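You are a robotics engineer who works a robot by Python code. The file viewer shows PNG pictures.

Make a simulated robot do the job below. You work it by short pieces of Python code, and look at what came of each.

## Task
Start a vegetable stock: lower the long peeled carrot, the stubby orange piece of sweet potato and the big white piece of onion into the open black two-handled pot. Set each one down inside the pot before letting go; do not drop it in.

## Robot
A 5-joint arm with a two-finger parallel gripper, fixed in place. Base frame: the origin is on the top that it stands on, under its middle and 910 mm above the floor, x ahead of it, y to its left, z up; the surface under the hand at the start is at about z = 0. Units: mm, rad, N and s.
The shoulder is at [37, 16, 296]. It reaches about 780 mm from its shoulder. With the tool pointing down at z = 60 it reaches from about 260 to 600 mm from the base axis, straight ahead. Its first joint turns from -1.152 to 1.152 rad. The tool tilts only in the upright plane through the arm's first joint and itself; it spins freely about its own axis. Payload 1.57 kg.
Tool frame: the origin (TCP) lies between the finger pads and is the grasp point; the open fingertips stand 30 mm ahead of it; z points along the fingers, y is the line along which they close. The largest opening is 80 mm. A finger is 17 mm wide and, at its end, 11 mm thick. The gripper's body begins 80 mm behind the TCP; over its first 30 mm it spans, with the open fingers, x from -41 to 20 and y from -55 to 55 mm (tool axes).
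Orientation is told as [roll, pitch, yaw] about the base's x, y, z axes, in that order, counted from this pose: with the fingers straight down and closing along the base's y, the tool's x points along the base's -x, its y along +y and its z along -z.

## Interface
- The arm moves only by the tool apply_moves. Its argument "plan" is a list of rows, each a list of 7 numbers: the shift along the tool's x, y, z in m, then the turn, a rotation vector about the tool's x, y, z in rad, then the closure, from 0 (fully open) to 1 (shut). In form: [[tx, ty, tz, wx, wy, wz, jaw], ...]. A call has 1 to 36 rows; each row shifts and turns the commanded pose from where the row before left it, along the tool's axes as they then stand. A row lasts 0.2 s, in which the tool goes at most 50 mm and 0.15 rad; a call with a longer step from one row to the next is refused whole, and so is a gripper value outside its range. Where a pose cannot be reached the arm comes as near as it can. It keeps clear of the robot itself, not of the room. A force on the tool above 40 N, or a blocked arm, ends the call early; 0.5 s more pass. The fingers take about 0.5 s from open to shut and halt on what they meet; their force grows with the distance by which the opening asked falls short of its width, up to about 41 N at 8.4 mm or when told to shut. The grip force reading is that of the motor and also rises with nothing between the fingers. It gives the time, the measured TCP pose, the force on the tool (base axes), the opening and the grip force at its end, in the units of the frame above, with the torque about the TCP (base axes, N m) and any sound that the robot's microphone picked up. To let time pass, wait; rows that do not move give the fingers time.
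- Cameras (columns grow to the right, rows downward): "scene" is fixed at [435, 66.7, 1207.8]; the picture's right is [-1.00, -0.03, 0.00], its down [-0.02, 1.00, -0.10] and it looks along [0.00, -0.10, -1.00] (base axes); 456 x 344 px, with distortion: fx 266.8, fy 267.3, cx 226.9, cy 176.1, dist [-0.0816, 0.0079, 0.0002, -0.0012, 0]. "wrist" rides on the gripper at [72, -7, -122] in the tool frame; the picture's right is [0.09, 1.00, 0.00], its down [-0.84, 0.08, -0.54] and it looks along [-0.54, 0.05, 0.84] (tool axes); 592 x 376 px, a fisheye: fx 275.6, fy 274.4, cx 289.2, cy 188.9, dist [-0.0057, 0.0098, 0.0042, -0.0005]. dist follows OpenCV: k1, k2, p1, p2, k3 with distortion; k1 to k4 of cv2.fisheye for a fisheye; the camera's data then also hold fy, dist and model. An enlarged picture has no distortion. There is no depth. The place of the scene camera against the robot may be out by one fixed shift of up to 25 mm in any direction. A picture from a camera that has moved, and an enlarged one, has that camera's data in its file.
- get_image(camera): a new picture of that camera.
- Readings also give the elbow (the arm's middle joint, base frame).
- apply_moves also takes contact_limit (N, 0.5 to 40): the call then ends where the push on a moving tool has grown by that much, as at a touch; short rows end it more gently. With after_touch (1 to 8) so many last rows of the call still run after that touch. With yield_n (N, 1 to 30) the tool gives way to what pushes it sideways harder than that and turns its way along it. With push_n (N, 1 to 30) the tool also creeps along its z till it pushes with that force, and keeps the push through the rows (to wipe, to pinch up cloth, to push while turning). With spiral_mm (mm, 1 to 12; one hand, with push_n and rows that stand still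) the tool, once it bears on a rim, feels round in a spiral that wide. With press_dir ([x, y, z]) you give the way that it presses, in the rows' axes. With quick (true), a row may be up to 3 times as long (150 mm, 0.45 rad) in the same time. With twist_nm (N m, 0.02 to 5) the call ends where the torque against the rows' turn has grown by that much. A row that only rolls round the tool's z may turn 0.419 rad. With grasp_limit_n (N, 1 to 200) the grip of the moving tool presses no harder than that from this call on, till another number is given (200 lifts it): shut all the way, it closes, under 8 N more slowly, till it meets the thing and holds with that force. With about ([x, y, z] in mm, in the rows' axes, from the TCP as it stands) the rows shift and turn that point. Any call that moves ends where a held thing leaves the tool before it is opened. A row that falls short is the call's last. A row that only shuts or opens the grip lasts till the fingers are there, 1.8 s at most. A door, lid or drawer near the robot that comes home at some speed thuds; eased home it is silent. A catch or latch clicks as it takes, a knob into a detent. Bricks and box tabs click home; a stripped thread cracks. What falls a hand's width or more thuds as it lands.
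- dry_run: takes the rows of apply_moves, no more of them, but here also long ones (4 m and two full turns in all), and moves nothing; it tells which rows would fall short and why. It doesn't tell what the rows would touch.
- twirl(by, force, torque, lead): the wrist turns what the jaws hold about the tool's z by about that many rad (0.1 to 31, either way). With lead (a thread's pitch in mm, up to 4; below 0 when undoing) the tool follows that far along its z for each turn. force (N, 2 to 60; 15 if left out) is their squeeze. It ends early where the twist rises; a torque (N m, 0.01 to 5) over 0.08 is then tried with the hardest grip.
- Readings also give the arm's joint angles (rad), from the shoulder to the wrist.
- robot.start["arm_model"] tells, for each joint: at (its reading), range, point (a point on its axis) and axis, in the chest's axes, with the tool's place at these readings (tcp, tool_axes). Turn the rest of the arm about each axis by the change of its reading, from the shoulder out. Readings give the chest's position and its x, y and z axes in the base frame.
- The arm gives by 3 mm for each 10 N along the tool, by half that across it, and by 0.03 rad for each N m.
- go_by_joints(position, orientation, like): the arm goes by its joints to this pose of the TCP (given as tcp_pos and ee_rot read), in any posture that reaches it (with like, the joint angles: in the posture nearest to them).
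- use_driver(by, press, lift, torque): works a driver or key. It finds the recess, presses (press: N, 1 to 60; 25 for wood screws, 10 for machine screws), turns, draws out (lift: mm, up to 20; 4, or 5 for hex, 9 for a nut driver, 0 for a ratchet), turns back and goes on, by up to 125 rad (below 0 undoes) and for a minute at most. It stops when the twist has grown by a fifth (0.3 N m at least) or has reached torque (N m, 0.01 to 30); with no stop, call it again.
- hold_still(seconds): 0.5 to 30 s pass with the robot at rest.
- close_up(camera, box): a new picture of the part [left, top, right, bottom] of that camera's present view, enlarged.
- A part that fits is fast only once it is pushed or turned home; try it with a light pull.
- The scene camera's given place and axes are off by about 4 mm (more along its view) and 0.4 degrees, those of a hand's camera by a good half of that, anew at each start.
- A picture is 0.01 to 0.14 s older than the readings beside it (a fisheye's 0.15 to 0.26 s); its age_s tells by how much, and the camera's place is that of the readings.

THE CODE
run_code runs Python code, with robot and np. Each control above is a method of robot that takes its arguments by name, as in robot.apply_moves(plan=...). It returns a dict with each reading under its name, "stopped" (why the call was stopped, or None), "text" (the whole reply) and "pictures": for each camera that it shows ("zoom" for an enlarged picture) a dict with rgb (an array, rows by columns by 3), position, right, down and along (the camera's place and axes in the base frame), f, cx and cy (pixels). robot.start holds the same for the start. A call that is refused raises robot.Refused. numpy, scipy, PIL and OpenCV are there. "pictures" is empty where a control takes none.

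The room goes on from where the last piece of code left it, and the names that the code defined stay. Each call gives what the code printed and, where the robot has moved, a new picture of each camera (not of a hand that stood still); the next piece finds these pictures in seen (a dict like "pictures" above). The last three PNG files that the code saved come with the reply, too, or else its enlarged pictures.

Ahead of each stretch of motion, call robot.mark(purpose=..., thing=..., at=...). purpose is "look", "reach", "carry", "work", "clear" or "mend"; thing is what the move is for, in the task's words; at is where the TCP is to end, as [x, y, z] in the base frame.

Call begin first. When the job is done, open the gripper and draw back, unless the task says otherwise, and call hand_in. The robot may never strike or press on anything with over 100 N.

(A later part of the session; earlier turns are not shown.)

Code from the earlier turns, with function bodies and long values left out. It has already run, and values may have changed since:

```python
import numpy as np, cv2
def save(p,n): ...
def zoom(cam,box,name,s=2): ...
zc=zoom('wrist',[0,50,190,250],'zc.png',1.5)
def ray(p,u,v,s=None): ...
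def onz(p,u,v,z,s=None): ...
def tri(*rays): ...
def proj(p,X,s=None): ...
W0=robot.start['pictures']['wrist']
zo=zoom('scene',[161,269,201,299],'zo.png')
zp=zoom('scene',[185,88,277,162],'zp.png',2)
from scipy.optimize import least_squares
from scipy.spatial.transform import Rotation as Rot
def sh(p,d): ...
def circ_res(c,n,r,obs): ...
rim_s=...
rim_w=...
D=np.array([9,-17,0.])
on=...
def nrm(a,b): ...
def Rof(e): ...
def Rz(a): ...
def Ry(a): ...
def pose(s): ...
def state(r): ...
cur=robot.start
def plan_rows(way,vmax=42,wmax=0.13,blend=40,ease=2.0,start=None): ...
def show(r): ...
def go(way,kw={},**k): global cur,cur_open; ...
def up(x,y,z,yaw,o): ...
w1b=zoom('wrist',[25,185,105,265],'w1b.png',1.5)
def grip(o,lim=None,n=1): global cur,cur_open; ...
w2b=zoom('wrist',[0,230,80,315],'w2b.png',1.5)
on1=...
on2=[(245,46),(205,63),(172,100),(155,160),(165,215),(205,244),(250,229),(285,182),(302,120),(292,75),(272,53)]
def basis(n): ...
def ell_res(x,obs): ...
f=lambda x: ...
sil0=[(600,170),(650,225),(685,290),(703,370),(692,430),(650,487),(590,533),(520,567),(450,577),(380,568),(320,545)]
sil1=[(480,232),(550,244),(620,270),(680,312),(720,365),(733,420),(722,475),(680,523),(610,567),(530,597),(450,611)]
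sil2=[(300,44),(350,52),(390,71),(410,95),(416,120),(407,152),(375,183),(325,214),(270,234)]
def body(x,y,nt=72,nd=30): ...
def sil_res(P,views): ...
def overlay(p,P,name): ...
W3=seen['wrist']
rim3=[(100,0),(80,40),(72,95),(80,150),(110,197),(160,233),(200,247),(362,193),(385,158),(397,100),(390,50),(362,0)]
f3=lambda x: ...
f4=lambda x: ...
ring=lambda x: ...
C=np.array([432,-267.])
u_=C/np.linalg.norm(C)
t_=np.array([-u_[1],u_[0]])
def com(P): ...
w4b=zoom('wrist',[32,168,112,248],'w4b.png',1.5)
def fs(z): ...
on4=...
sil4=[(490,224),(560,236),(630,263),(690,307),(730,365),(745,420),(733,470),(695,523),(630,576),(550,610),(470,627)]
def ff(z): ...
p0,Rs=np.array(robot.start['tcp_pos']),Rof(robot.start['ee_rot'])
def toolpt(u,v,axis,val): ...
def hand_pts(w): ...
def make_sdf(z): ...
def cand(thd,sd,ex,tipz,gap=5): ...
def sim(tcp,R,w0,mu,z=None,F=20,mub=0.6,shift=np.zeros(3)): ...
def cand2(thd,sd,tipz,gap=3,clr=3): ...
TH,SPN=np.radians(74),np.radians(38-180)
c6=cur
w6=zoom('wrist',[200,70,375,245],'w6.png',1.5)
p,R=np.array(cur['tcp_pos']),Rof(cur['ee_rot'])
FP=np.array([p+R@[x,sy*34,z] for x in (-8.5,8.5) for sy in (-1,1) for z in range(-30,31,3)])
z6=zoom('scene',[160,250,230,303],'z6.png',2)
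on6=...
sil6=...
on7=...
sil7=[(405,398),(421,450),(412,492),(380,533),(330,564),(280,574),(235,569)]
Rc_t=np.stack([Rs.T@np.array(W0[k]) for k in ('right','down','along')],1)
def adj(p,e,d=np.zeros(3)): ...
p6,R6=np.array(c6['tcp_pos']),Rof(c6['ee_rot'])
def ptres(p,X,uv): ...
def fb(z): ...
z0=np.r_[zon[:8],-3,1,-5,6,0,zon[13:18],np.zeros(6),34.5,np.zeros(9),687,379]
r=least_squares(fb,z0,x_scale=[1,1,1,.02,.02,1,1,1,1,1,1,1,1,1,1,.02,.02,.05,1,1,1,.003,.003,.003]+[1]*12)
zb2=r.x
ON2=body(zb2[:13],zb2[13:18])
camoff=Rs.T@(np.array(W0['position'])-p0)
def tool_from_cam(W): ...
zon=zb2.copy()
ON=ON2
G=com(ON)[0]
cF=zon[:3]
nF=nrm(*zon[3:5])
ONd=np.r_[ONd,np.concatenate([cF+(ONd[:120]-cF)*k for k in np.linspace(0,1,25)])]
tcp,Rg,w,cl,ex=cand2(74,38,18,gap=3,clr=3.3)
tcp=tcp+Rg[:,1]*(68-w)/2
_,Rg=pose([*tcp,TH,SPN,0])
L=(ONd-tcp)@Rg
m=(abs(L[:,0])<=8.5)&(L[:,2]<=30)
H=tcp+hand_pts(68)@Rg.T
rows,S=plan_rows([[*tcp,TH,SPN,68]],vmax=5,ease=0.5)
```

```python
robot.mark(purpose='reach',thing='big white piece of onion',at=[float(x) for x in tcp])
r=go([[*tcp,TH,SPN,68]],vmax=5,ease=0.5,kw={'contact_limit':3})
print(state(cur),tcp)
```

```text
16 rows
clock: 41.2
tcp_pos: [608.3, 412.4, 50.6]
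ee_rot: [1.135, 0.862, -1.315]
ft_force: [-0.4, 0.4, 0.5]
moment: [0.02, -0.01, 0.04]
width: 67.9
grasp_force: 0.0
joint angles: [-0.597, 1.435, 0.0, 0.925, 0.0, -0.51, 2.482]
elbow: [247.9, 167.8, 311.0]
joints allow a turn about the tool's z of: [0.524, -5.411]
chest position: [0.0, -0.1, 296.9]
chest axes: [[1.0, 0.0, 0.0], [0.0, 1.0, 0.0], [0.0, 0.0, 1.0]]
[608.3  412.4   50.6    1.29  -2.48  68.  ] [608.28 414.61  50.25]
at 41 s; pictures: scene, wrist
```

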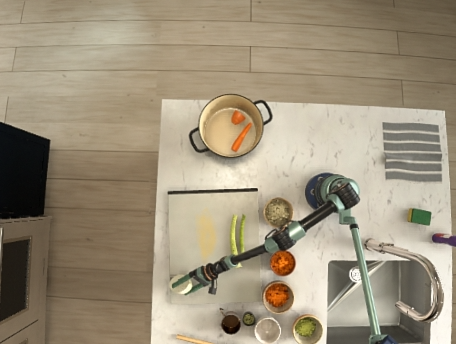

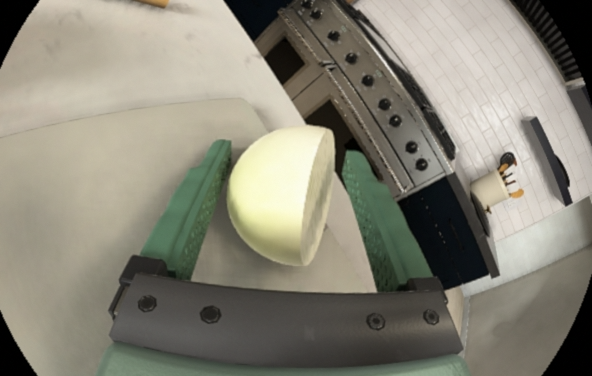

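```python
c7=cur;EC=zb2[18:24]
w7=zoom('wrist',[195,100,380,285],'w7.png',1.5)
overlay(adj(w7,EC),np.r_[ON[:72],ON[::2]],'o7.png')
z7=zoom('scene',[160,250,230,303],'z7.png',2)
p,R=np.array(cur['tcp_pos']),Rof(cur['ee_rot'])
for mu in (0.3,0.7,1.0,1.4): print(mu,*sim(p,R,68,mu))
```

```text
0.3 w 46.6 rise 43/42 n [ 0.04  1.   -0.01] G [-14.   5.  19.]
0.7 w 47.0 rise 43/42 n [ 0.08  0.99 -0.06] G [-14.   6.  19.]
1.0 w 47.1 rise 43/42 n [ 0.1   0.99 -0.07] G [-15.   6.  20.]
1.4 w 47.1 rise 43/42 n [ 0.1   0.99 -0.08] G [-15.   6.  20.]
at 41 s; pictures: w7.png, o7.png, z7.png
```

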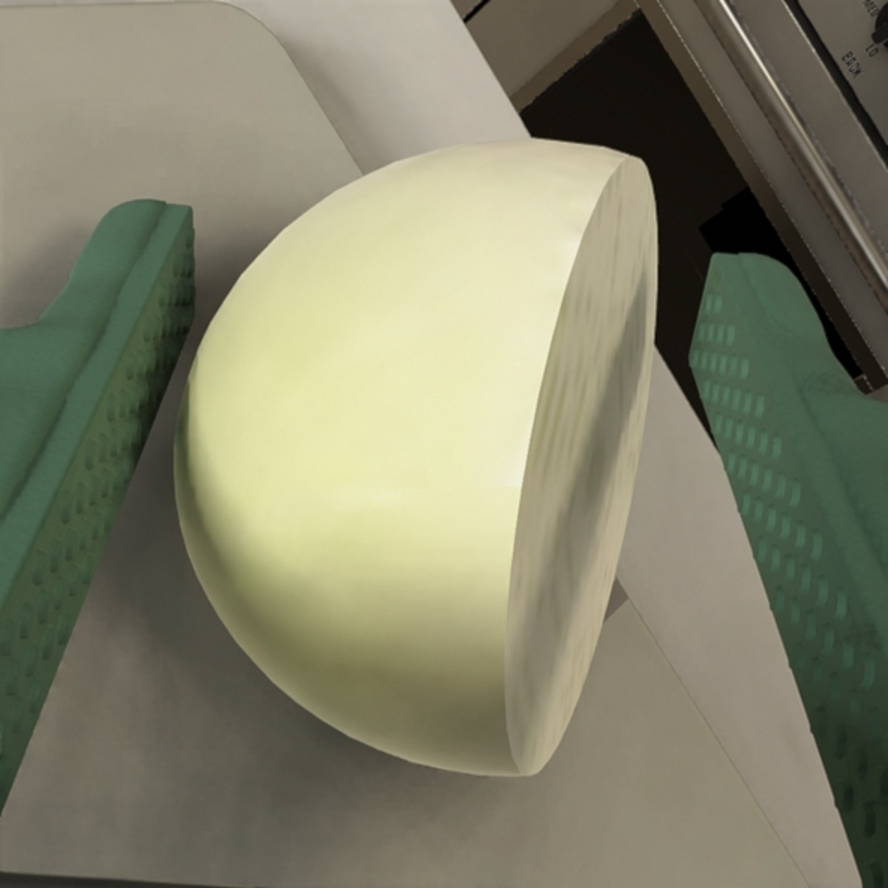

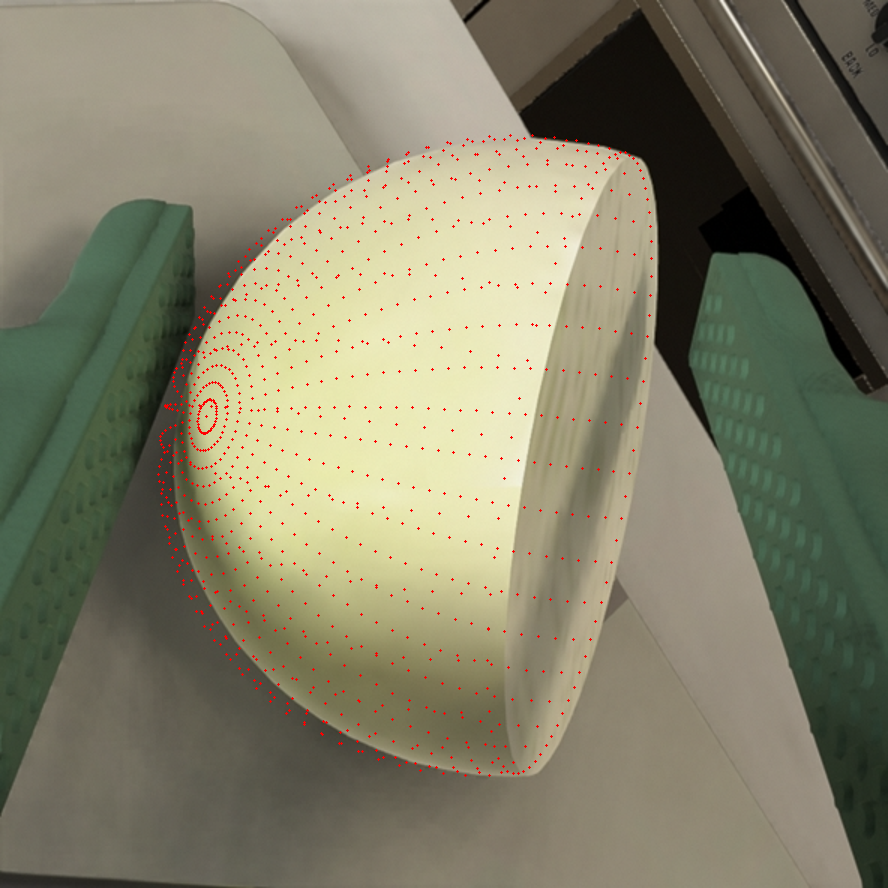

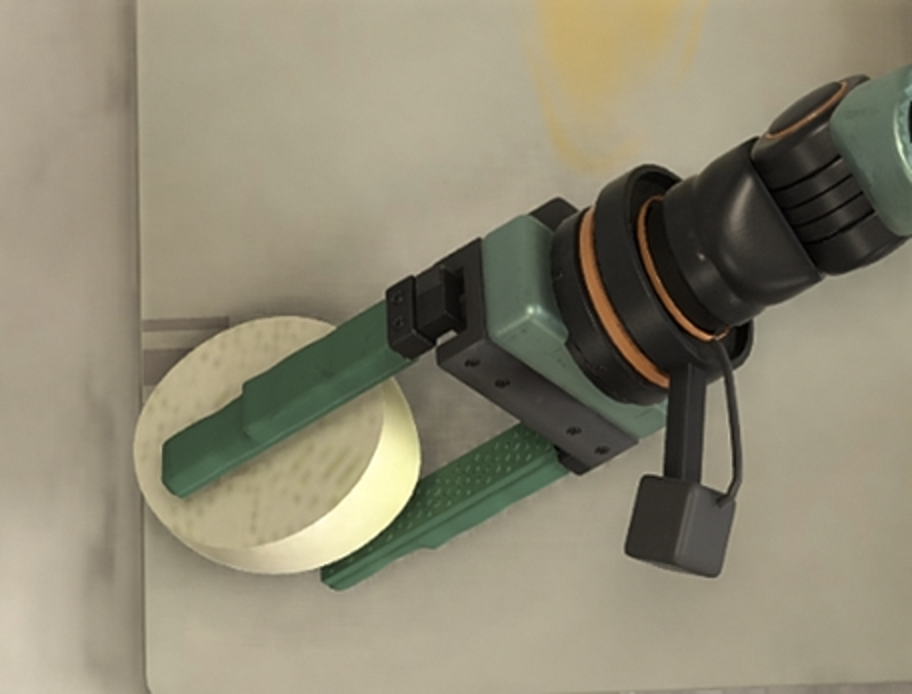

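```python
r=grip(0,24)
w8=zoom('wrist',[195,100,380,285],'w8.png',1.5)
z8=zoom('scene',[160,250,230,303],'z8.png',2)
```

```text
clock: 42.3
tcp_pos: [608.0, 413.9, 53.4]
ee_rot: [1.134, 0.855, -1.311]
ft_force: [-0.2, -0.4, 2.4]
mean force: [0.08, -0.16, 1.11]
moment: [-0.02, -0.16, -0.02]
width: 50.3
grasp_force: 20.8
joint angles: [-0.597, 1.429, 0.0, 0.927, 0.0, -0.504, 2.475]
elbow: [247.6, 168.8, 307.9]
joints allow a turn about the tool's z of: [0.524, -5.411]
chest position: [0.0, -0.1, 296.9]
chest axes: [[1.0, 0.0, 0.0], [0.0, 1.0, 0.0], [0.0, 0.0, 1.0]]
at 42 s; pictures: scene, wrist, w8.png, z8.png
```

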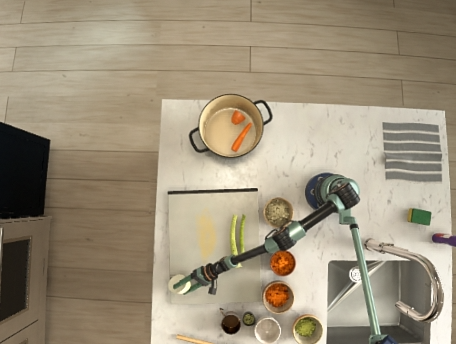

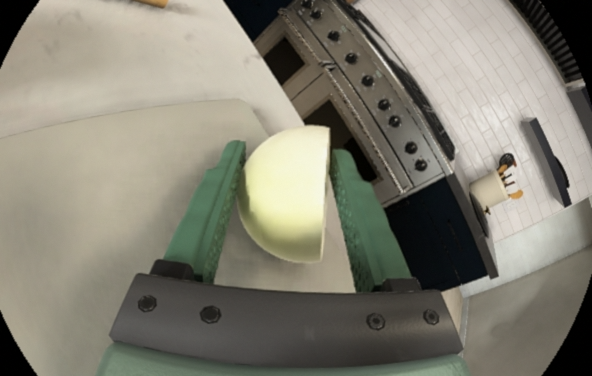

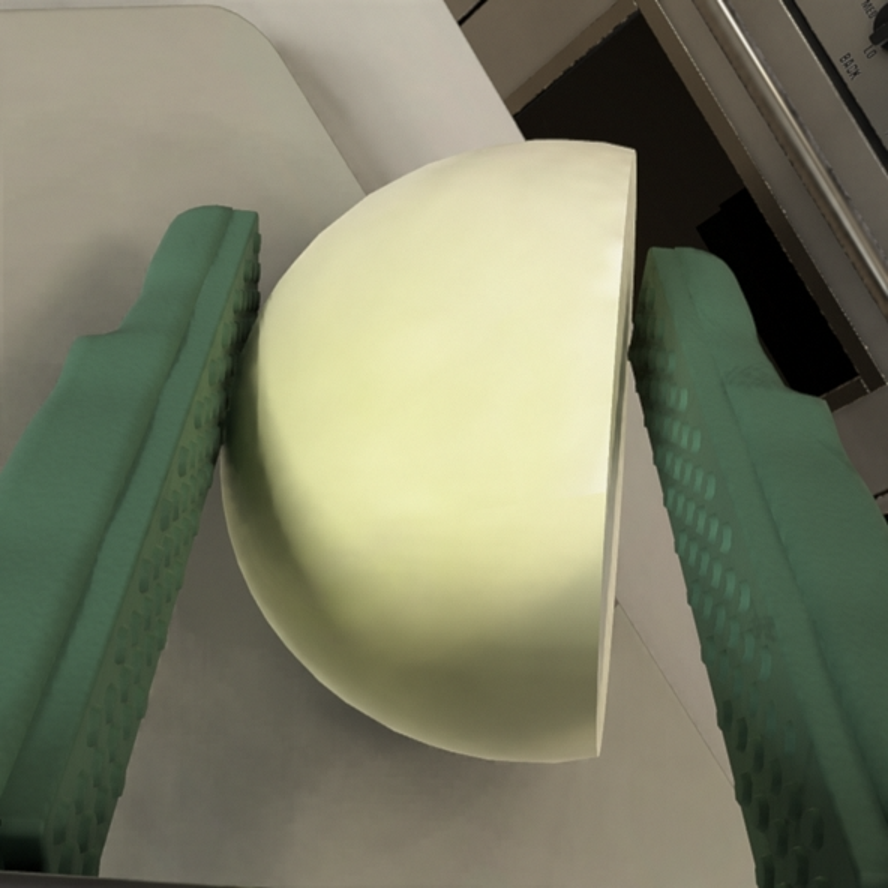

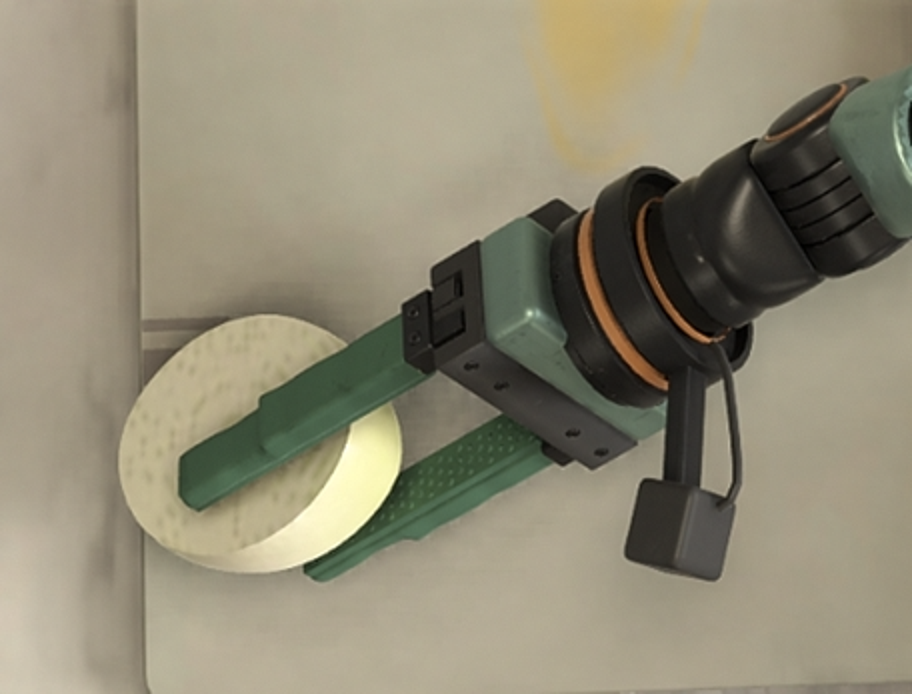

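```python
c8=cur;s=state(cur)
robot.mark(purpose='carry',thing='big white piece of onion',at=[480,-262,60])
r=go([[s[0]-3,s[1]-2,s[2]+28,TH,SPN,0]],vmax=10,ease=1)
w9=zoom('wrist',[195,100,380,285],'w9.png',1.5)
z9=zoom('scene',[160,250,230,303],'z9.png',2)
zp3=zoom('scene',[185,88,277,162],'zp3.png',2)
```

```text
4 rows
clock: 43.4
tcp_pos: [605.4, 411.7, 78.1]
ee_rot: [1.126, 0.864, -1.322]
ft_force: [-0.9, 0.1, -1.6]
moment: [0.0, 0.04, -0.03]
width: 48.2
grasp_force: 24.3
joint angles: [-0.597, 1.321, 0.0, 1.04, 0.0, -0.506, 2.485]
elbow: [245.4, 165.4, 338.6]
joints allow a turn about the tool's z of: [0.524, -5.411]
chest position: [0.0, -0.1, 296.9]
chest axes: [[1.0, 0.0, 0.0], [0.0, 1.0, 0.0], [0.0, 0.0, 1.0]]
at 43 s; pictures: scene, wrist, w9.png, z9.png, zp3.png
```

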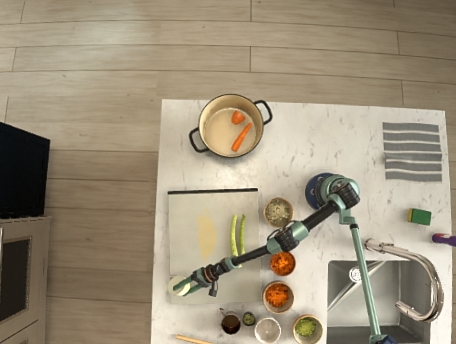

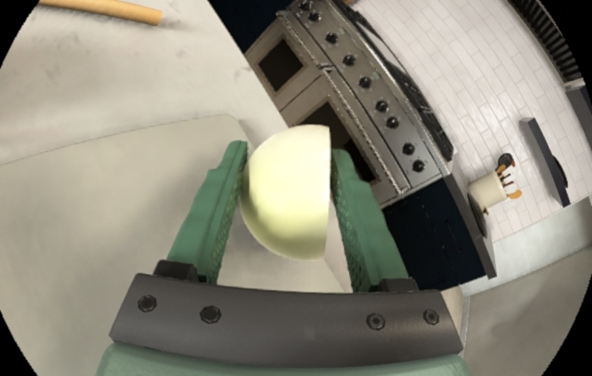

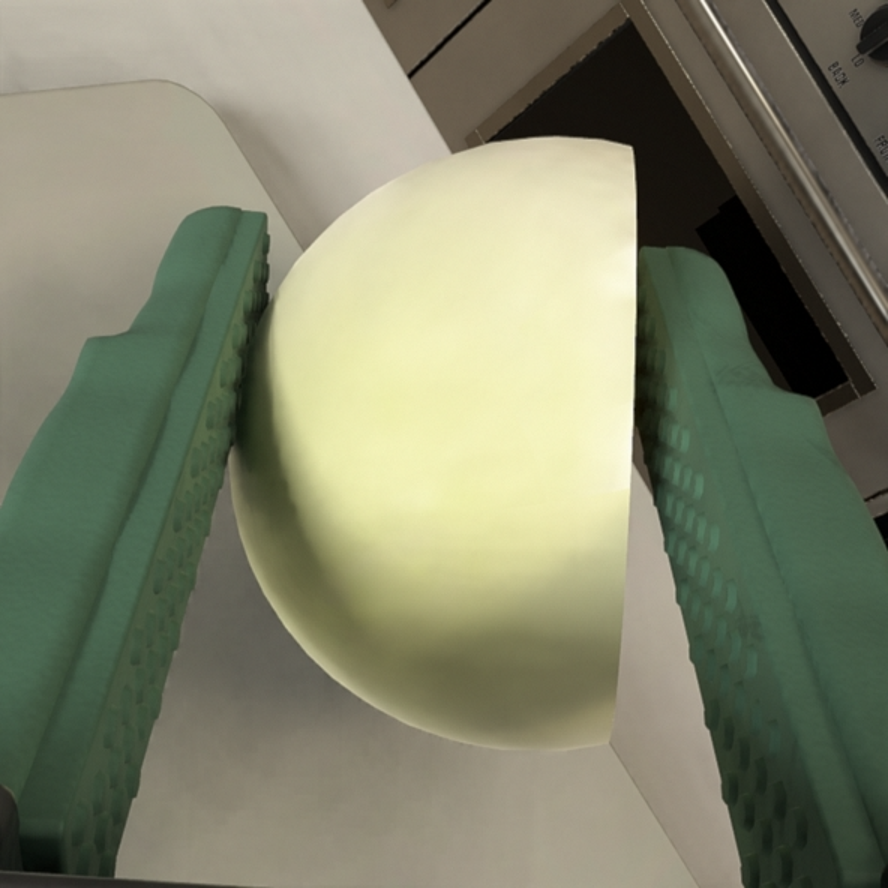

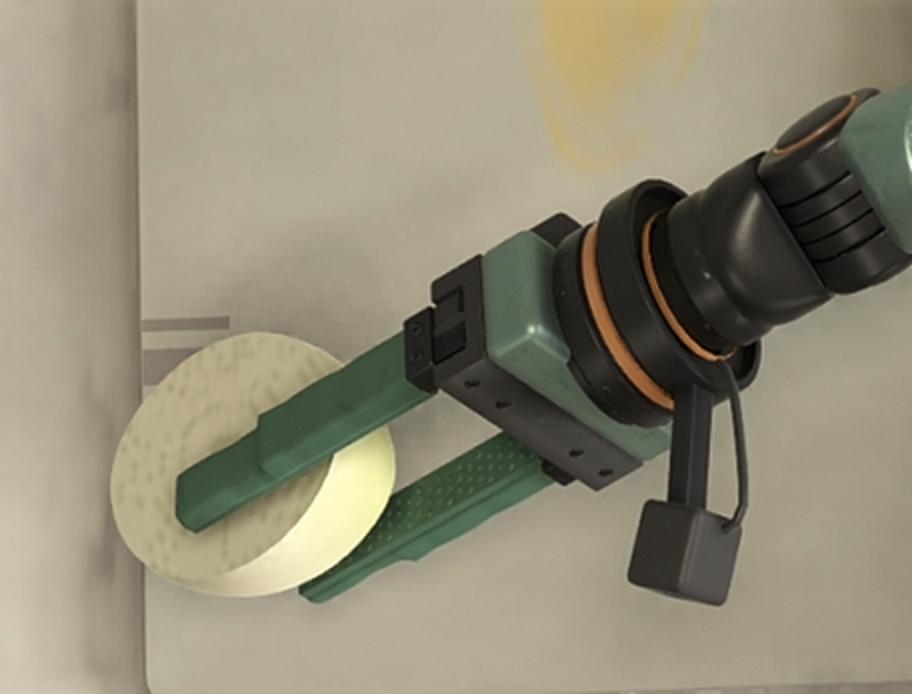

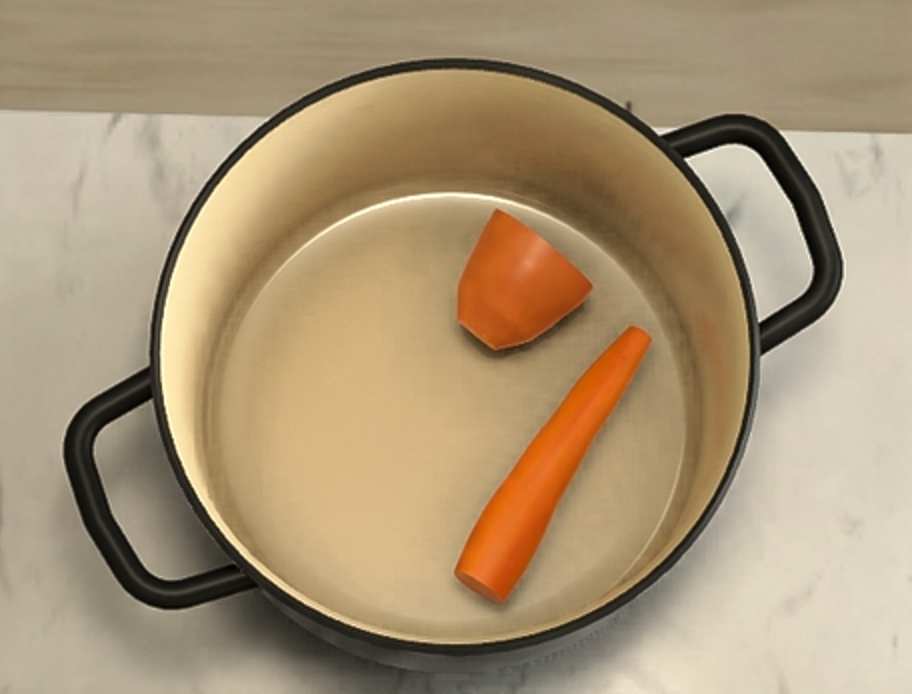

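```python
c9=cur;p9,R9=np.array(cur['tcp_pos']),Rof(cur['ee_rot']);DS=D+zb2[8:11]
s9=[(633,147),(560,136),(480,145),(400,175),(330,225),(280,285),(245,375),(230,460),(240,540),(280,625),(340,685),(420,731),(520,750),(610,743),(622,600),(632,450),(637,280)]
f9=[(255,332),(205,345),(155,385),(120,440),(111,490),(125,540),(160,574),(200,579),(255,558),(305,510),(331,455),(305,347)]
t9=[(335,358),(388,428),(396,470),(385,510),(350,558),(300,588),(245,597),(200,590)]
def mv(P,z): return (P-G)@Rot.from_rotvec(z[3:]).as_matrix().T+G+z[:3]
def fh(z):
    P=mv(ON,z);return sil_res(P,[(adj(w9,EC),s9),(sh(z9,DS),t9)])+sil_res(P[:72],[(sh(z9,DS),f9)])+list(z[3:]*2)
r=least_squares(fh,[2,0,25,0,0,0],x_scale=[1,1,1,.02,.02,.02]);print(r.x,np.std(r.fun))
OT=(mv(ON,r.x)-p9)@R9;GT=(G+r.x[:3]-p9)@R9;Qr=Rot.from_rotvec(r.x[3:]).as_matrix();nT=(Qr@nF)@R9;dT=(Qr@[0,0,-1.])@R9
print('G',GT,'n',nT,'rest-down',dT,'apex',OT[-1])
for nm,uv,z in (('sp tip',(478,338),25),('sp a',(458,290),25),('sp b',(497,210),35),('sp c',(592,287),35),('car thick',(480,585),15),('car thin',(638,332),10),('car edge',(456,570),15),('car edge2',(535,440),15)):
    X=onz(sh(zp3,DS),*uv,z);print(nm,X,((X[:2]-C)@u_).round(),((X[:2]-C)@t_).round())
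f3=lambda x:circ_res(x[:3],np.array([0,0,1.]),x[3],[(sh(zp,DS+x[4:7]),rim_s),(adj(zc,EC),rim_w),(adj(W3,EC),rim3)])+list(x[4:7]/5)
print(least_squares(f3,[430,-260,120,135,0,0,0]).x)
def hand_dense(w):
    P=list(hand_pts(w))
    for z in np.arange(-125,-260,-10):
        for a in np.linspace(0,2*np.pi,24,endpoint=False): P.append([44*np.cos(a),44*np.sin(a),z])
    for x in (55,80,105):
        for y in (-27,13):
            for z in (-112,-160): P.append([x,y,z])
    return np.array(P,float)
def potclear(H):
    rr=np.linalg.norm(H[:,:2]-C,axis=1);wall=122+np.clip(H[:,2],0,122)/122*10
    return np.hypot(np.maximum(abs(rr-wall)-4,0),np.maximum(H[:,2]-123,0)).min()
for thd in (35,40,45,50,55):
  for sd in (30,38,46):
    g=np.r_[C+52*u_+18*t_,40];p=g.copy()
    for _ in range(4):
        _,R=pose([*p,np.radians(thd),np.radians(sd-180),0]);p=g-R@GT;p[2]=3-(OT@R.T)[:,2].min()
    H=p+hand_dense(70)@R.T;O=p+OT@R.T
    print(thd,sd,p.round(),'finger low %.0f'%(H[:,2].min()-3),'rim clr %.0f'%potclear(H),'onion clr %.0f'%potclear(O),'Gz %.1f'%((p+R@GT)[2]-3),'off rest %.0f'%np.degrees(np.arccos(-(R@dT)[2])))
```

```text
[ 2.82 -2.86 26.88 -0.03  0.14  0.18] 0.592158443778885
G [-16.16   4.73  16.74] n [ 0.11  0.99 -0.1 ] rest-down [-0.76 -0.63  0.15] apex [-16.48 -25.48  12.15]
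sp tip [ 417.85 -297.84   25.  ] 4.0 -34.0
sp a [ 428.11 -321.48   25.  ] 25.0 -48.0
sp b [ 410.28 -358.41   35.  ] 30.0 -89.0
sp c [ 363.69 -321.38   35.  ] -30.0 -82.0
car thick [ 413.93 -178.38   15.  ] -62.0 66.0
car thin [ 339.06 -307.31   10.  ] -58.0 -83.0
car edge [ 425.72 -185.46   15.  ] -48.0 66.0
car edge2 [ 388.76 -250.66   15.  ] -45.0 -9.0
[ 430.44 -267.47  119.03  136.43    0.07   -4.      1.94]
35 30 [ 491. -268.   63.] finger low 19 rim clr 28 onion clr 21 Gz 40.0 off rest 47
35 38 [ 491. -266.   61.] finger low 13 rim clr 26 onion clr 20 Gz 38.4 off rest 47
35 46 [ 490. -264.   58.] finger low 9 rim clr 24 onion clr 20 Gz 37.1 off rest 47
40 30 [ 490. -267.   62.] finger low 17 rim clr 29 onion clr 21 Gz 38.9 off rest 42
40 38 [ 489. -265.   59.] finger low 11 rim clr 27 onion clr 20 Gz 37.2 off rest 42
40 46 [ 489. -264.   57.] finger low 6 rim clr 26 onion clr 19 Gz 35.8 off rest 42
45 30 [ 488. -267.   61.] finger low 16 rim clr 28 onion clr 20 Gz 37.9 off rest 37
45 38 [ 488. -265.   58.] finger low 9 rim clr 29 onion clr 19 Gz 36.1 off rest 37
45 46 [ 487. -263.   55.] finger low 4 rim clr 27 onion clr 18 Gz 34.5 off rest 37
50 30 [ 487. -266.   60.] finger low 14 rim clr 18 onion clr 20 Gz 36.9 off rest 33
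50 38 [ 486. -264.   56.] finger low 8 rim clr 14 onion clr 19 Gz 35.1 off rest 32
50 46 [ 486. -262.   53.] finger low 2 rim clr 11 onion clr 18 Gz 33.4 off rest 32
55 30 [ 485. -265.   58.] finger low 14 rim clr 1 onion clr 20 Gz 36.1 off rest 28
55 38 [ 485. -263.   55.] finger low 6 rim clr 0 onion clr 19 Gz 34.1 off rest 27
55 46 [ 485. -262.   51.] finger low -0 rim clr 0 onion clr 18 Gz 32.5 off rest 27
at 43 s; pictures: none, as the robot has not moved
```

```python
TP=np.radians(44)
g=np.r_[C+49*u_+18*t_,40];p=g.copy()
for _ in range(4):
    _,R=pose([*p,TP,SPN,0]);p=g-R@GT;p[2]=3-(OT@R.T)[:,2].min()
PL=p.copy();print(PL)
way=[[590,398,185,TH-0.06,SPN,0],[PL[0]-6,PL[1]+3,220,TP,SPN,0],[PL[0],PL[1],PL[2]+16,TP,SPN,0]]
kw=dict(blend=[85,60],vmax=32,ease=3)
rows,S=plan_rows(way,**kw)
for st in S[::1]:
    p,R=pose(st);print(st[:4].round(2),'hand %.0f onion %.0f'%(potclear(p+hand_dense(50)@R.T),potclear(p+OT@R.T)))
d=robot.dry_run(plan=rows)['text'];print(len(rows),d)
if d.startswith('every row') and min(min(potclear(pose(st)[0]+np.r_[hand_dense(50),OT]@pose(st)[1].T) for st in S),99)>15:
    robot.mark(purpose='carry',thing='big white piece of onion',at=[float(x) for x in PL])
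    r=go(way,**kw)
```

```text
[ 485.65 -263.25   58.2 ]
[605.4  411.7   78.1    1.29] hand 369 onion 528
[604.66 411.04  83.21   1.28] hand 369 onion 527
[602.45 409.08  98.55   1.28] hand 368 onion 523
[598.54 404.13 123.77   1.26] hand 368 onion 515
[593.05 391.38 151.61   1.24] hand 366 onion 500
[586.93 369.81 173.08   1.22] hand 358 onion 478
[580.92 341.87 185.34   1.19] hand 346 onion 450
[575.49 311.46 189.6    1.17] hand 330 onion 419
[570.34 280.7  191.24   1.15] hand 315 onion 387
[565.18 249.94 192.87   1.13] hand 301 onion 355
[560.02 219.17 194.51   1.11] hand 285 onion 324
[554.86 188.41 196.14   1.08] hand 267 onion 292
[549.71 157.64 197.78   1.06] hand 245 onion 261
[544.55 126.88 199.42   1.04] hand 225 onion 230
[539.39  96.12 201.05   1.02] hand 202 onion 199
[534.24  65.35 202.69   1.  ] hand 180 onion 168
[529.08  34.59 204.32   0.98] hand 161 onion 139
[523.92   3.82 205.96   0.95] hand 145 onion 110
[518.76 -26.94 207.59   0.93] hand 128 onion 83
[513.61 -57.7  209.23   0.91] hand 106 onion 59
[508.45 -88.47 210.87   0.89] hand 87 onion 43
[ 503.29 -119.23  212.5     0.87] hand 69 onion 36
[ 498.14 -150.    214.14    0.85] hand 54 onion 39
[ 492.98 -180.76  215.77    0.82] hand 52 onion 49
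[ 487.84 -211.54  216.89    0.8 ] hand 60 onion 62
[ 483.39 -240.8   208.21    0.78] hand 65 onion 62
[ 481.63 -258.21  183.12    0.77] hand 55 onion 44
[ 482.44 -261.65  152.21    0.77] hand 47 onion 33
[ 483.73 -262.29  121.      0.77] hand 43 onion 30
[ 484.8  -262.82   95.      0.77] hand 40 onion 26
[ 485.44 -263.15   79.4     0.77] hand 38 onion 24
[ 485.65 -263.25   74.2     0.77] hand 37 onion 24
31 every row is in reach
31 rows
clock: 50.0
tcp_pos: [485.9, -262.8, 72.9]
ee_rot: [0.543, 0.578, -2.804]
ft_force: [0.4, 0.5, -1.1]
moment: [0.02, 0.01, 0.03]
width: 47.9
grasp_force: 23.4
joint angles: [0.496, 0.721, 0.0, 1.88, 0.0, -0.229, 2.475]
elbow: [202.3, -106.5, 473.8]
joints allow a turn about the tool's z of: [0.524, -5.411]
chest position: [0.0, -0.1, 296.9]
chest axes: [[1.0, 0.0, 0.0], [0.0, 1.0, 0.0], [0.0, 0.0, 1.0]]
at 50 s; pictures: scene, wrist
```

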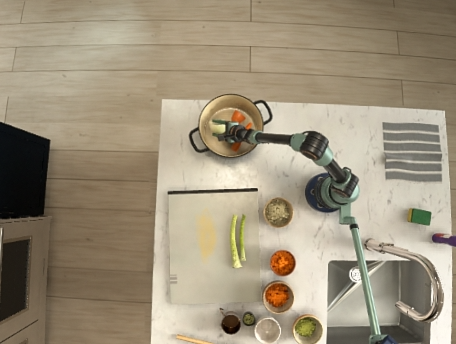

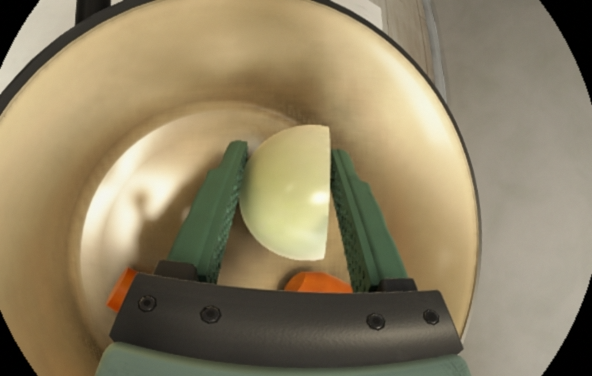

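```python
s=state(cur)
robot.mark(purpose='carry',thing='big white piece of onion',at=[float(x) for x in PL])
r=go([[s[0],s[1],50,s[3],s[4],0]],vmax=2.5,ease=0.5,kw={'contact_limit':2.5})
wa=zoom('wrist',[170,80,410,320],'wa.png',1.5)
zp4=zoom('scene',[185,88,277,162],'zp4.png',2)
```

```text
10 rows
clock: 52.1
tcp_pos: [487.3, -263.1, 62.7]
ee_rot: [0.54, 0.578, -2.804]
ft_force: [-0.5, -0.8, -0.2]
moment: [-0.01, 0.0, -0.02]
width: 47.9
grasp_force: 22.7
joint angles: [0.496, 0.759, 0.0, 1.862, 0.0, -0.251, 2.473]
elbow: [208.3, -110.3, 467.5]
joints allow a turn about the tool's z of: [0.524, -5.411]
chest position: [0.0, -0.1, 296.9]
chest axes: [[1.0, 0.0, 0.0], [0.0, 1.0, 0.0], [0.0, 0.0, 1.0]]
stopped in row 8: the force on the tool changed by as much as was asked; the commanded pose now lies on the row's line, as far along as the tool got
at 52 s; pictures: scene, wrist, wa.png, zp4.png
```

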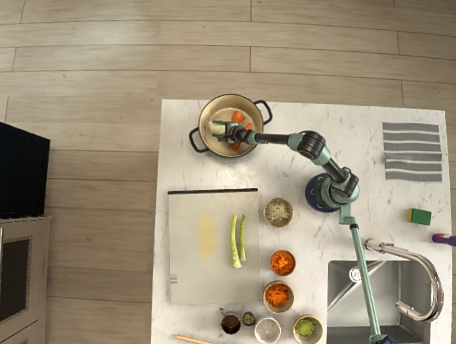

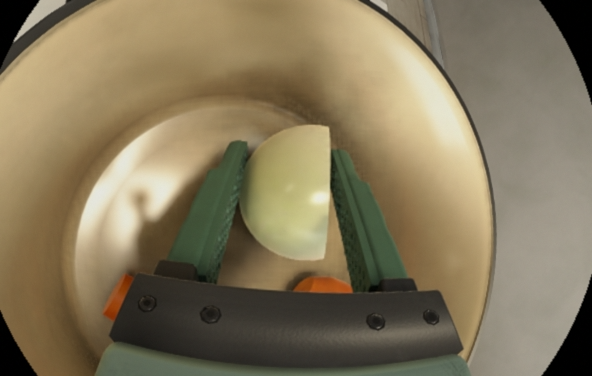

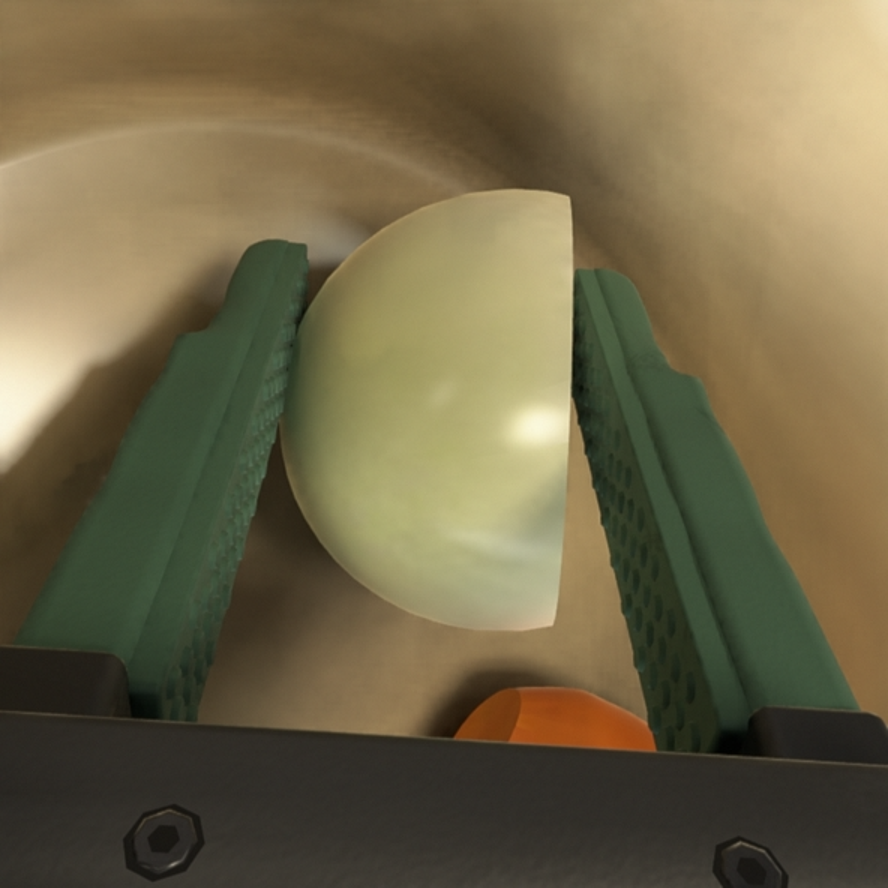

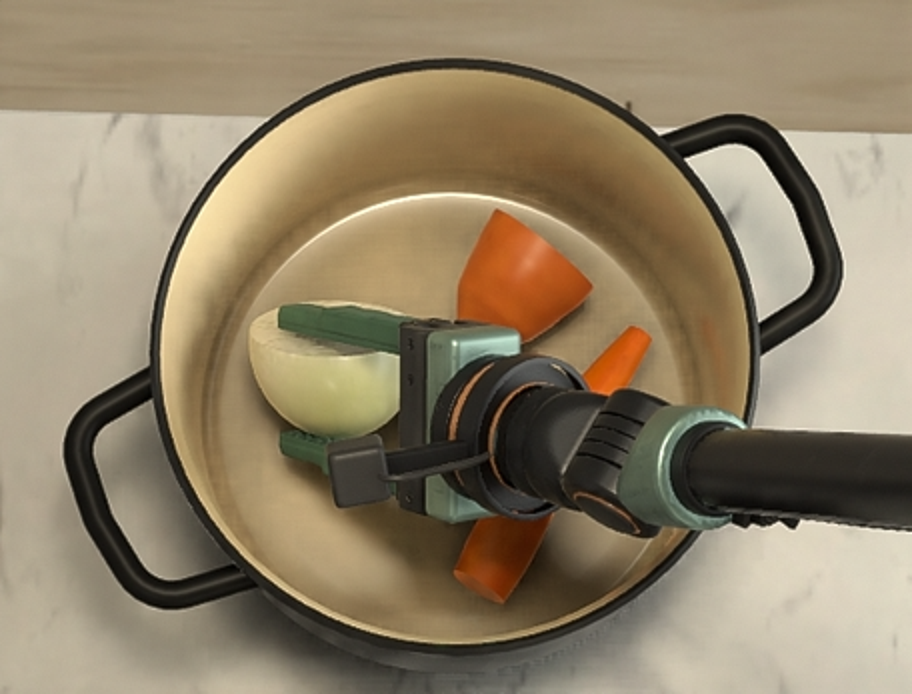

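```python
r=robot.hold_still(seconds=0.7);print(r['text']);cur=r
```

```text
clock: 52.8
tcp_pos: [487.2, -264.2, 61.1]
ee_rot: [0.543, 0.58, -2.802]
ft_force: [-0.3, 0.8, -0.3]
mean force: [0.56, 0.01, -0.02]
moment: [-0.03, 0.0, 0.03]
width: 47.9
grasp_force: 24.2
joint angles: [0.496, 0.757, 0.0, 1.868, 0.0, -0.253, 2.473]
elbow: [208.3, -110.3, 467.5]
chest position: [0.0, -0.1, 296.9]
chest axes: [[1.0, 0.0, 0.0], [0.0, 1.0, 0.0], [0.0, 0.0, 1.0]]
at 53 s; pictures: scene, wrist
```

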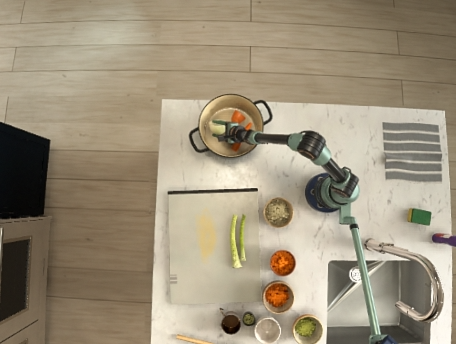

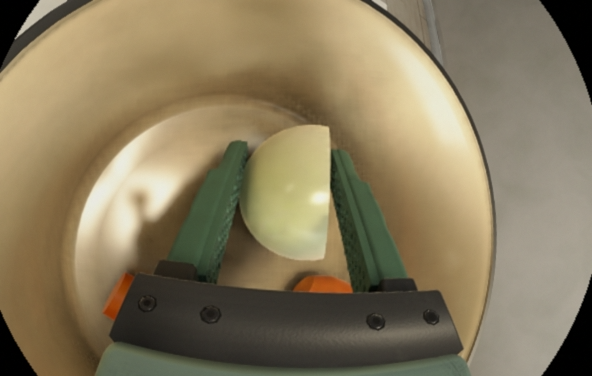

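```python
robot.mark(purpose='clear',thing='big white piece of onion',at=[430,-225,230])
r=robot.apply_moves(plan=[[0,0,0,0,0,0,1-o/80] for o in (52,57,62,67,73)]);cur=r;cur_open=73;print(r['text'])
wb=zoom('wrist',[170,80,410,320],'wb.png',1.5)
zp5=zoom('scene',[185,88,277,162],'zp5.png',2)
```

```text
clock: 54.1
tcp_pos: [487.2, -263.9, 60.8]
ee_rot: [0.541, 0.578, -2.804]
ft_force: [-0.3, 0.9, 0.4]
mean force: [0.09, 0.38, -0.07]
moment: [0.01, 0.01, 0.04]
width: 73.1
grasp_force: 0.5
joint angles: [0.496, 0.757, 0.0, 1.868, 0.0, -0.253, 2.473]
elbow: [208.3, -110.3, 467.5]
joints allow a turn about the tool's z of: [0.524, -5.411]
chest position: [0.0, -0.1, 296.9]
chest axes: [[1.0, 0.0, 0.0], [0.0, 1.0, 0.0], [0.0, 0.0, 1.0]]
at 54 s; pictures: scene, wrist, wb.png, zp5.png
```

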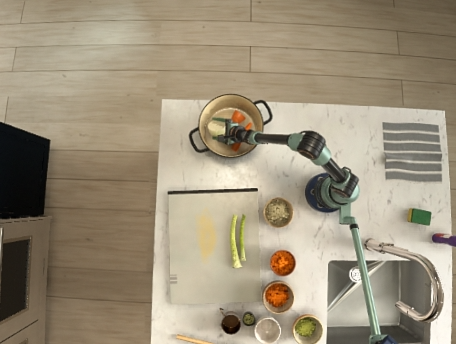

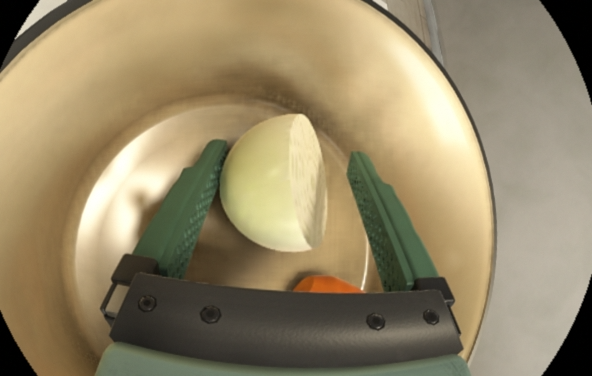

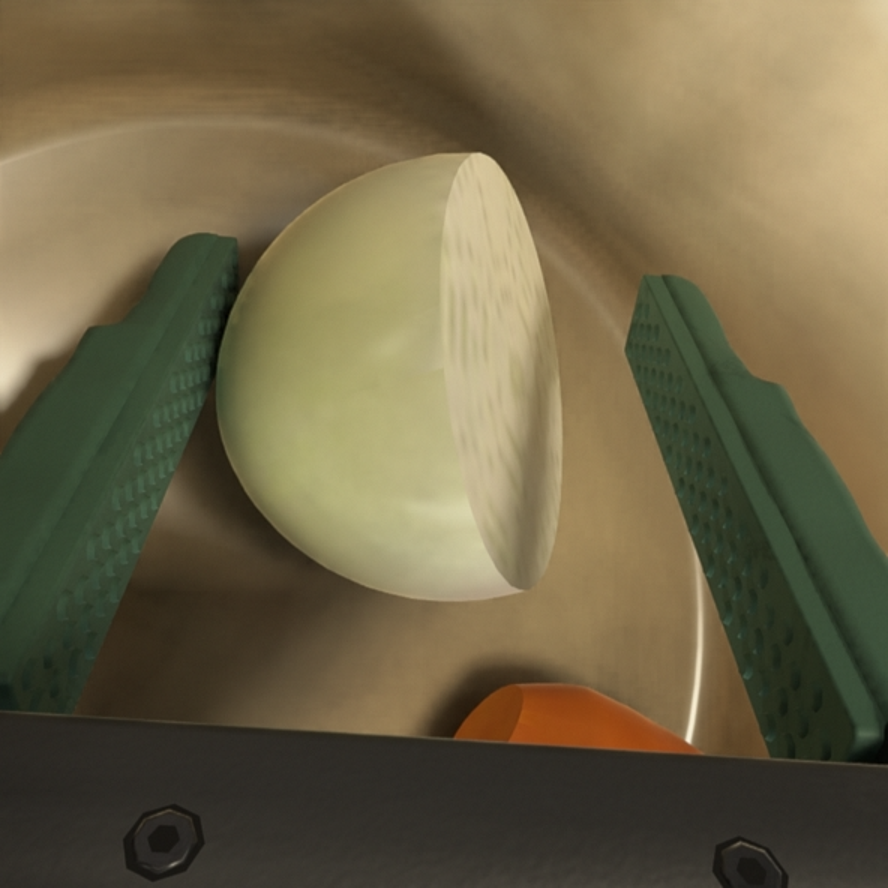

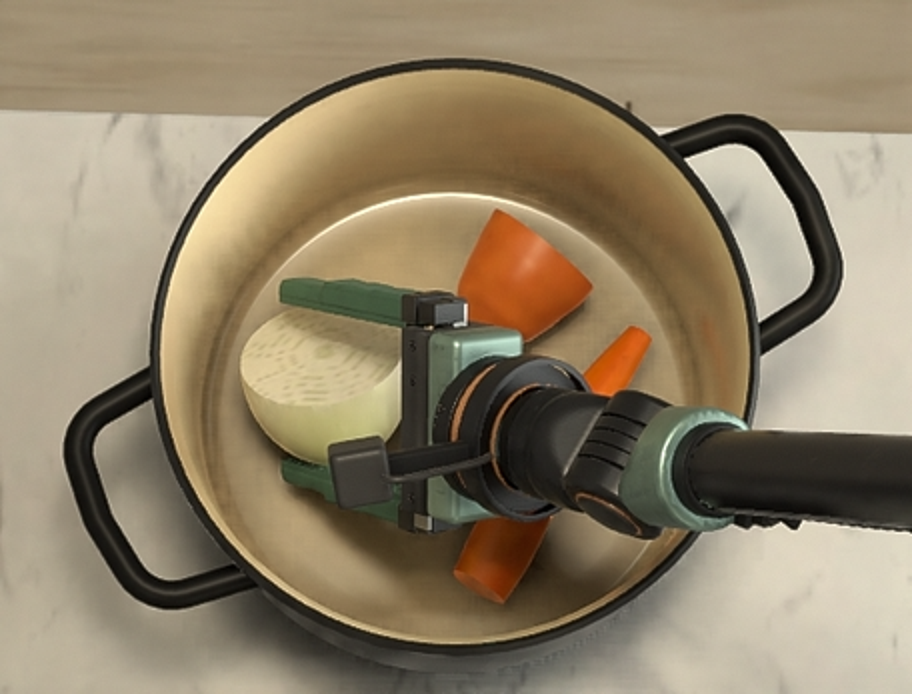

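```python
s=state(cur);p,R=pose(s)
a=p-70*R[:,2]-6*R[:,1]+4*R[:,0]
way=[[*a,s[3],s[4],80],[a[0]-15,a[1]+10,260,s[3],s[4],80]]
kw=dict(blend=25,vmax=26,ease=4)
rows,S=plan_rows(way,**kw)
cl=[potclear(pose(st)[0]+hand_dense(80)@pose(st)[1].T) for st in S];print(np.round(cl))
d=robot.dry_run(plan=rows)['text'];print(d)
if min(cl)>15 and d.startswith('every row'):
    robot.mark(purpose='clear',thing='big white piece of onion',at=[float(x) for x in way[-1][:3]])
    r=go(way,**kw)
    zp6=zoom('scene',[185,88,277,162],'zp6.png',2)
    ze=zoom('scene',[150,180,340,344],'ze.png',2)
```

```text
[ 28.  31.  31.  26.  21.  24.  38.  46.  53.  68.  82.  93. 100. 103.]
every row is in reach
13 rows
clock: 57.1
tcp_pos: [434.3, -225.5, 260.6]
ee_rot: [0.542, 0.585, -2.793]
ft_force: [0.1, -0.1, -0.2]
moment: [0.0, -0.01, 0.01]
width: 78.1
grasp_force: 0.1
joint angles: [0.478, 0.016, 0.0, 2.108, 0.0, 0.244, 2.478]
elbow: [56.9, -29.6, 553.8]
joints allow a turn about the tool's z of: [0.524, -5.411]
chest position: [0.0, -0.1, 296.9]
chest axes: [[1.0, 0.0, 0.0], [0.0, 1.0, 0.0], [0.0, 0.0, 1.0]]
at 57 s; pictures: scene, wrist, zp6.png, ze.png
```

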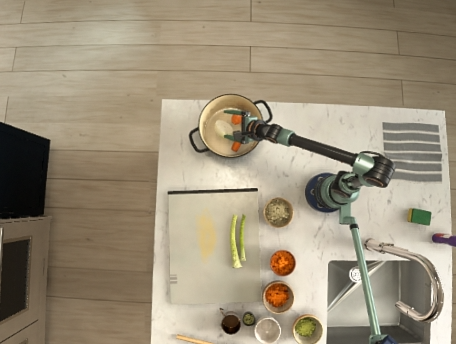

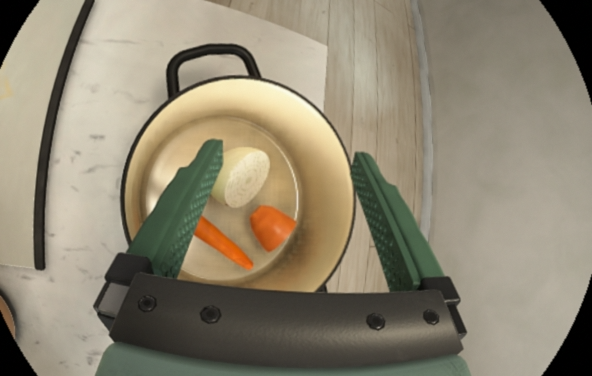

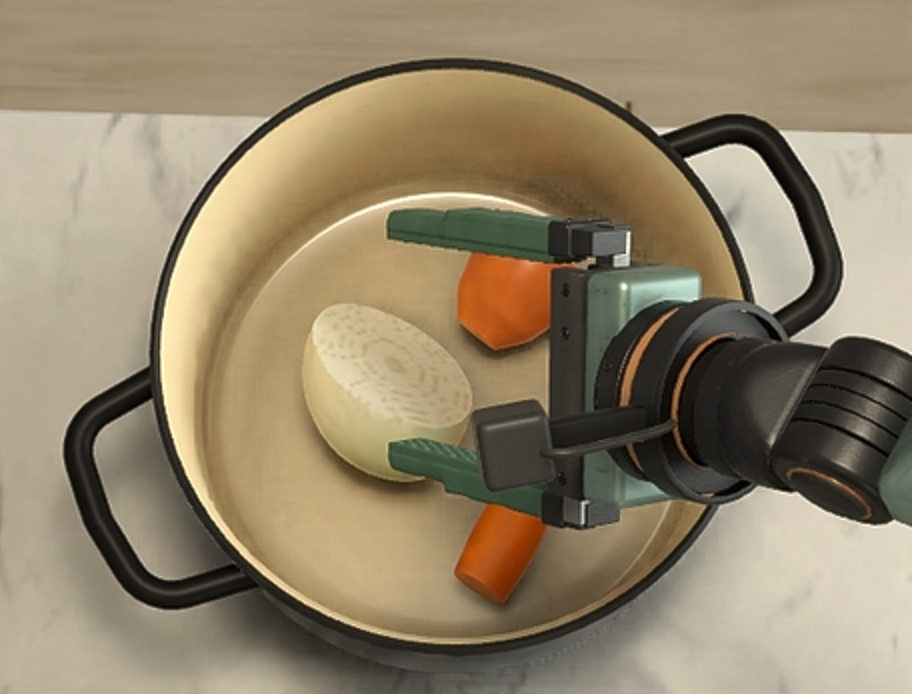

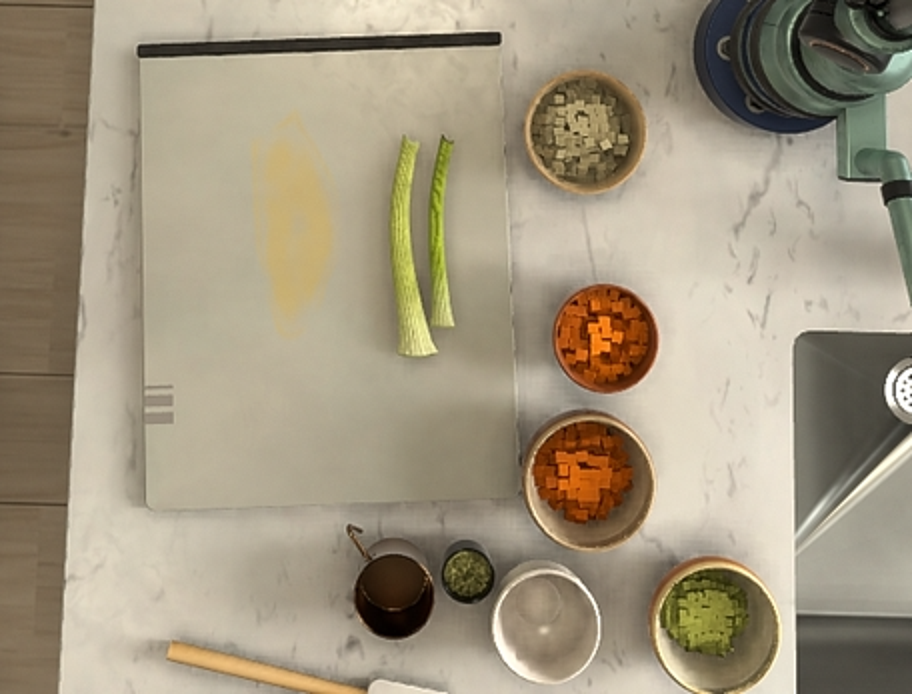

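```python
r=robot.hold_still(seconds=1.5);print(r['width'],r['tcp_pos'])
zp7=zoom('scene',[185,88,277,162],'zp7.png',2)
wc=zoom('wrist',[110,60,370,320],'wc.png',1.3)
print(np.abs(cv2.GaussianBlur(zp7['rgb'].astype(float)-zp6['rgb'],(0,0),1.5))[140:250,140:245].max())
```

```text
78.1 [434.2, -225.4, 260.1]
6.670202949562214
at 59 s; pictures: scene, wrist, zp7.png, wc.png
```

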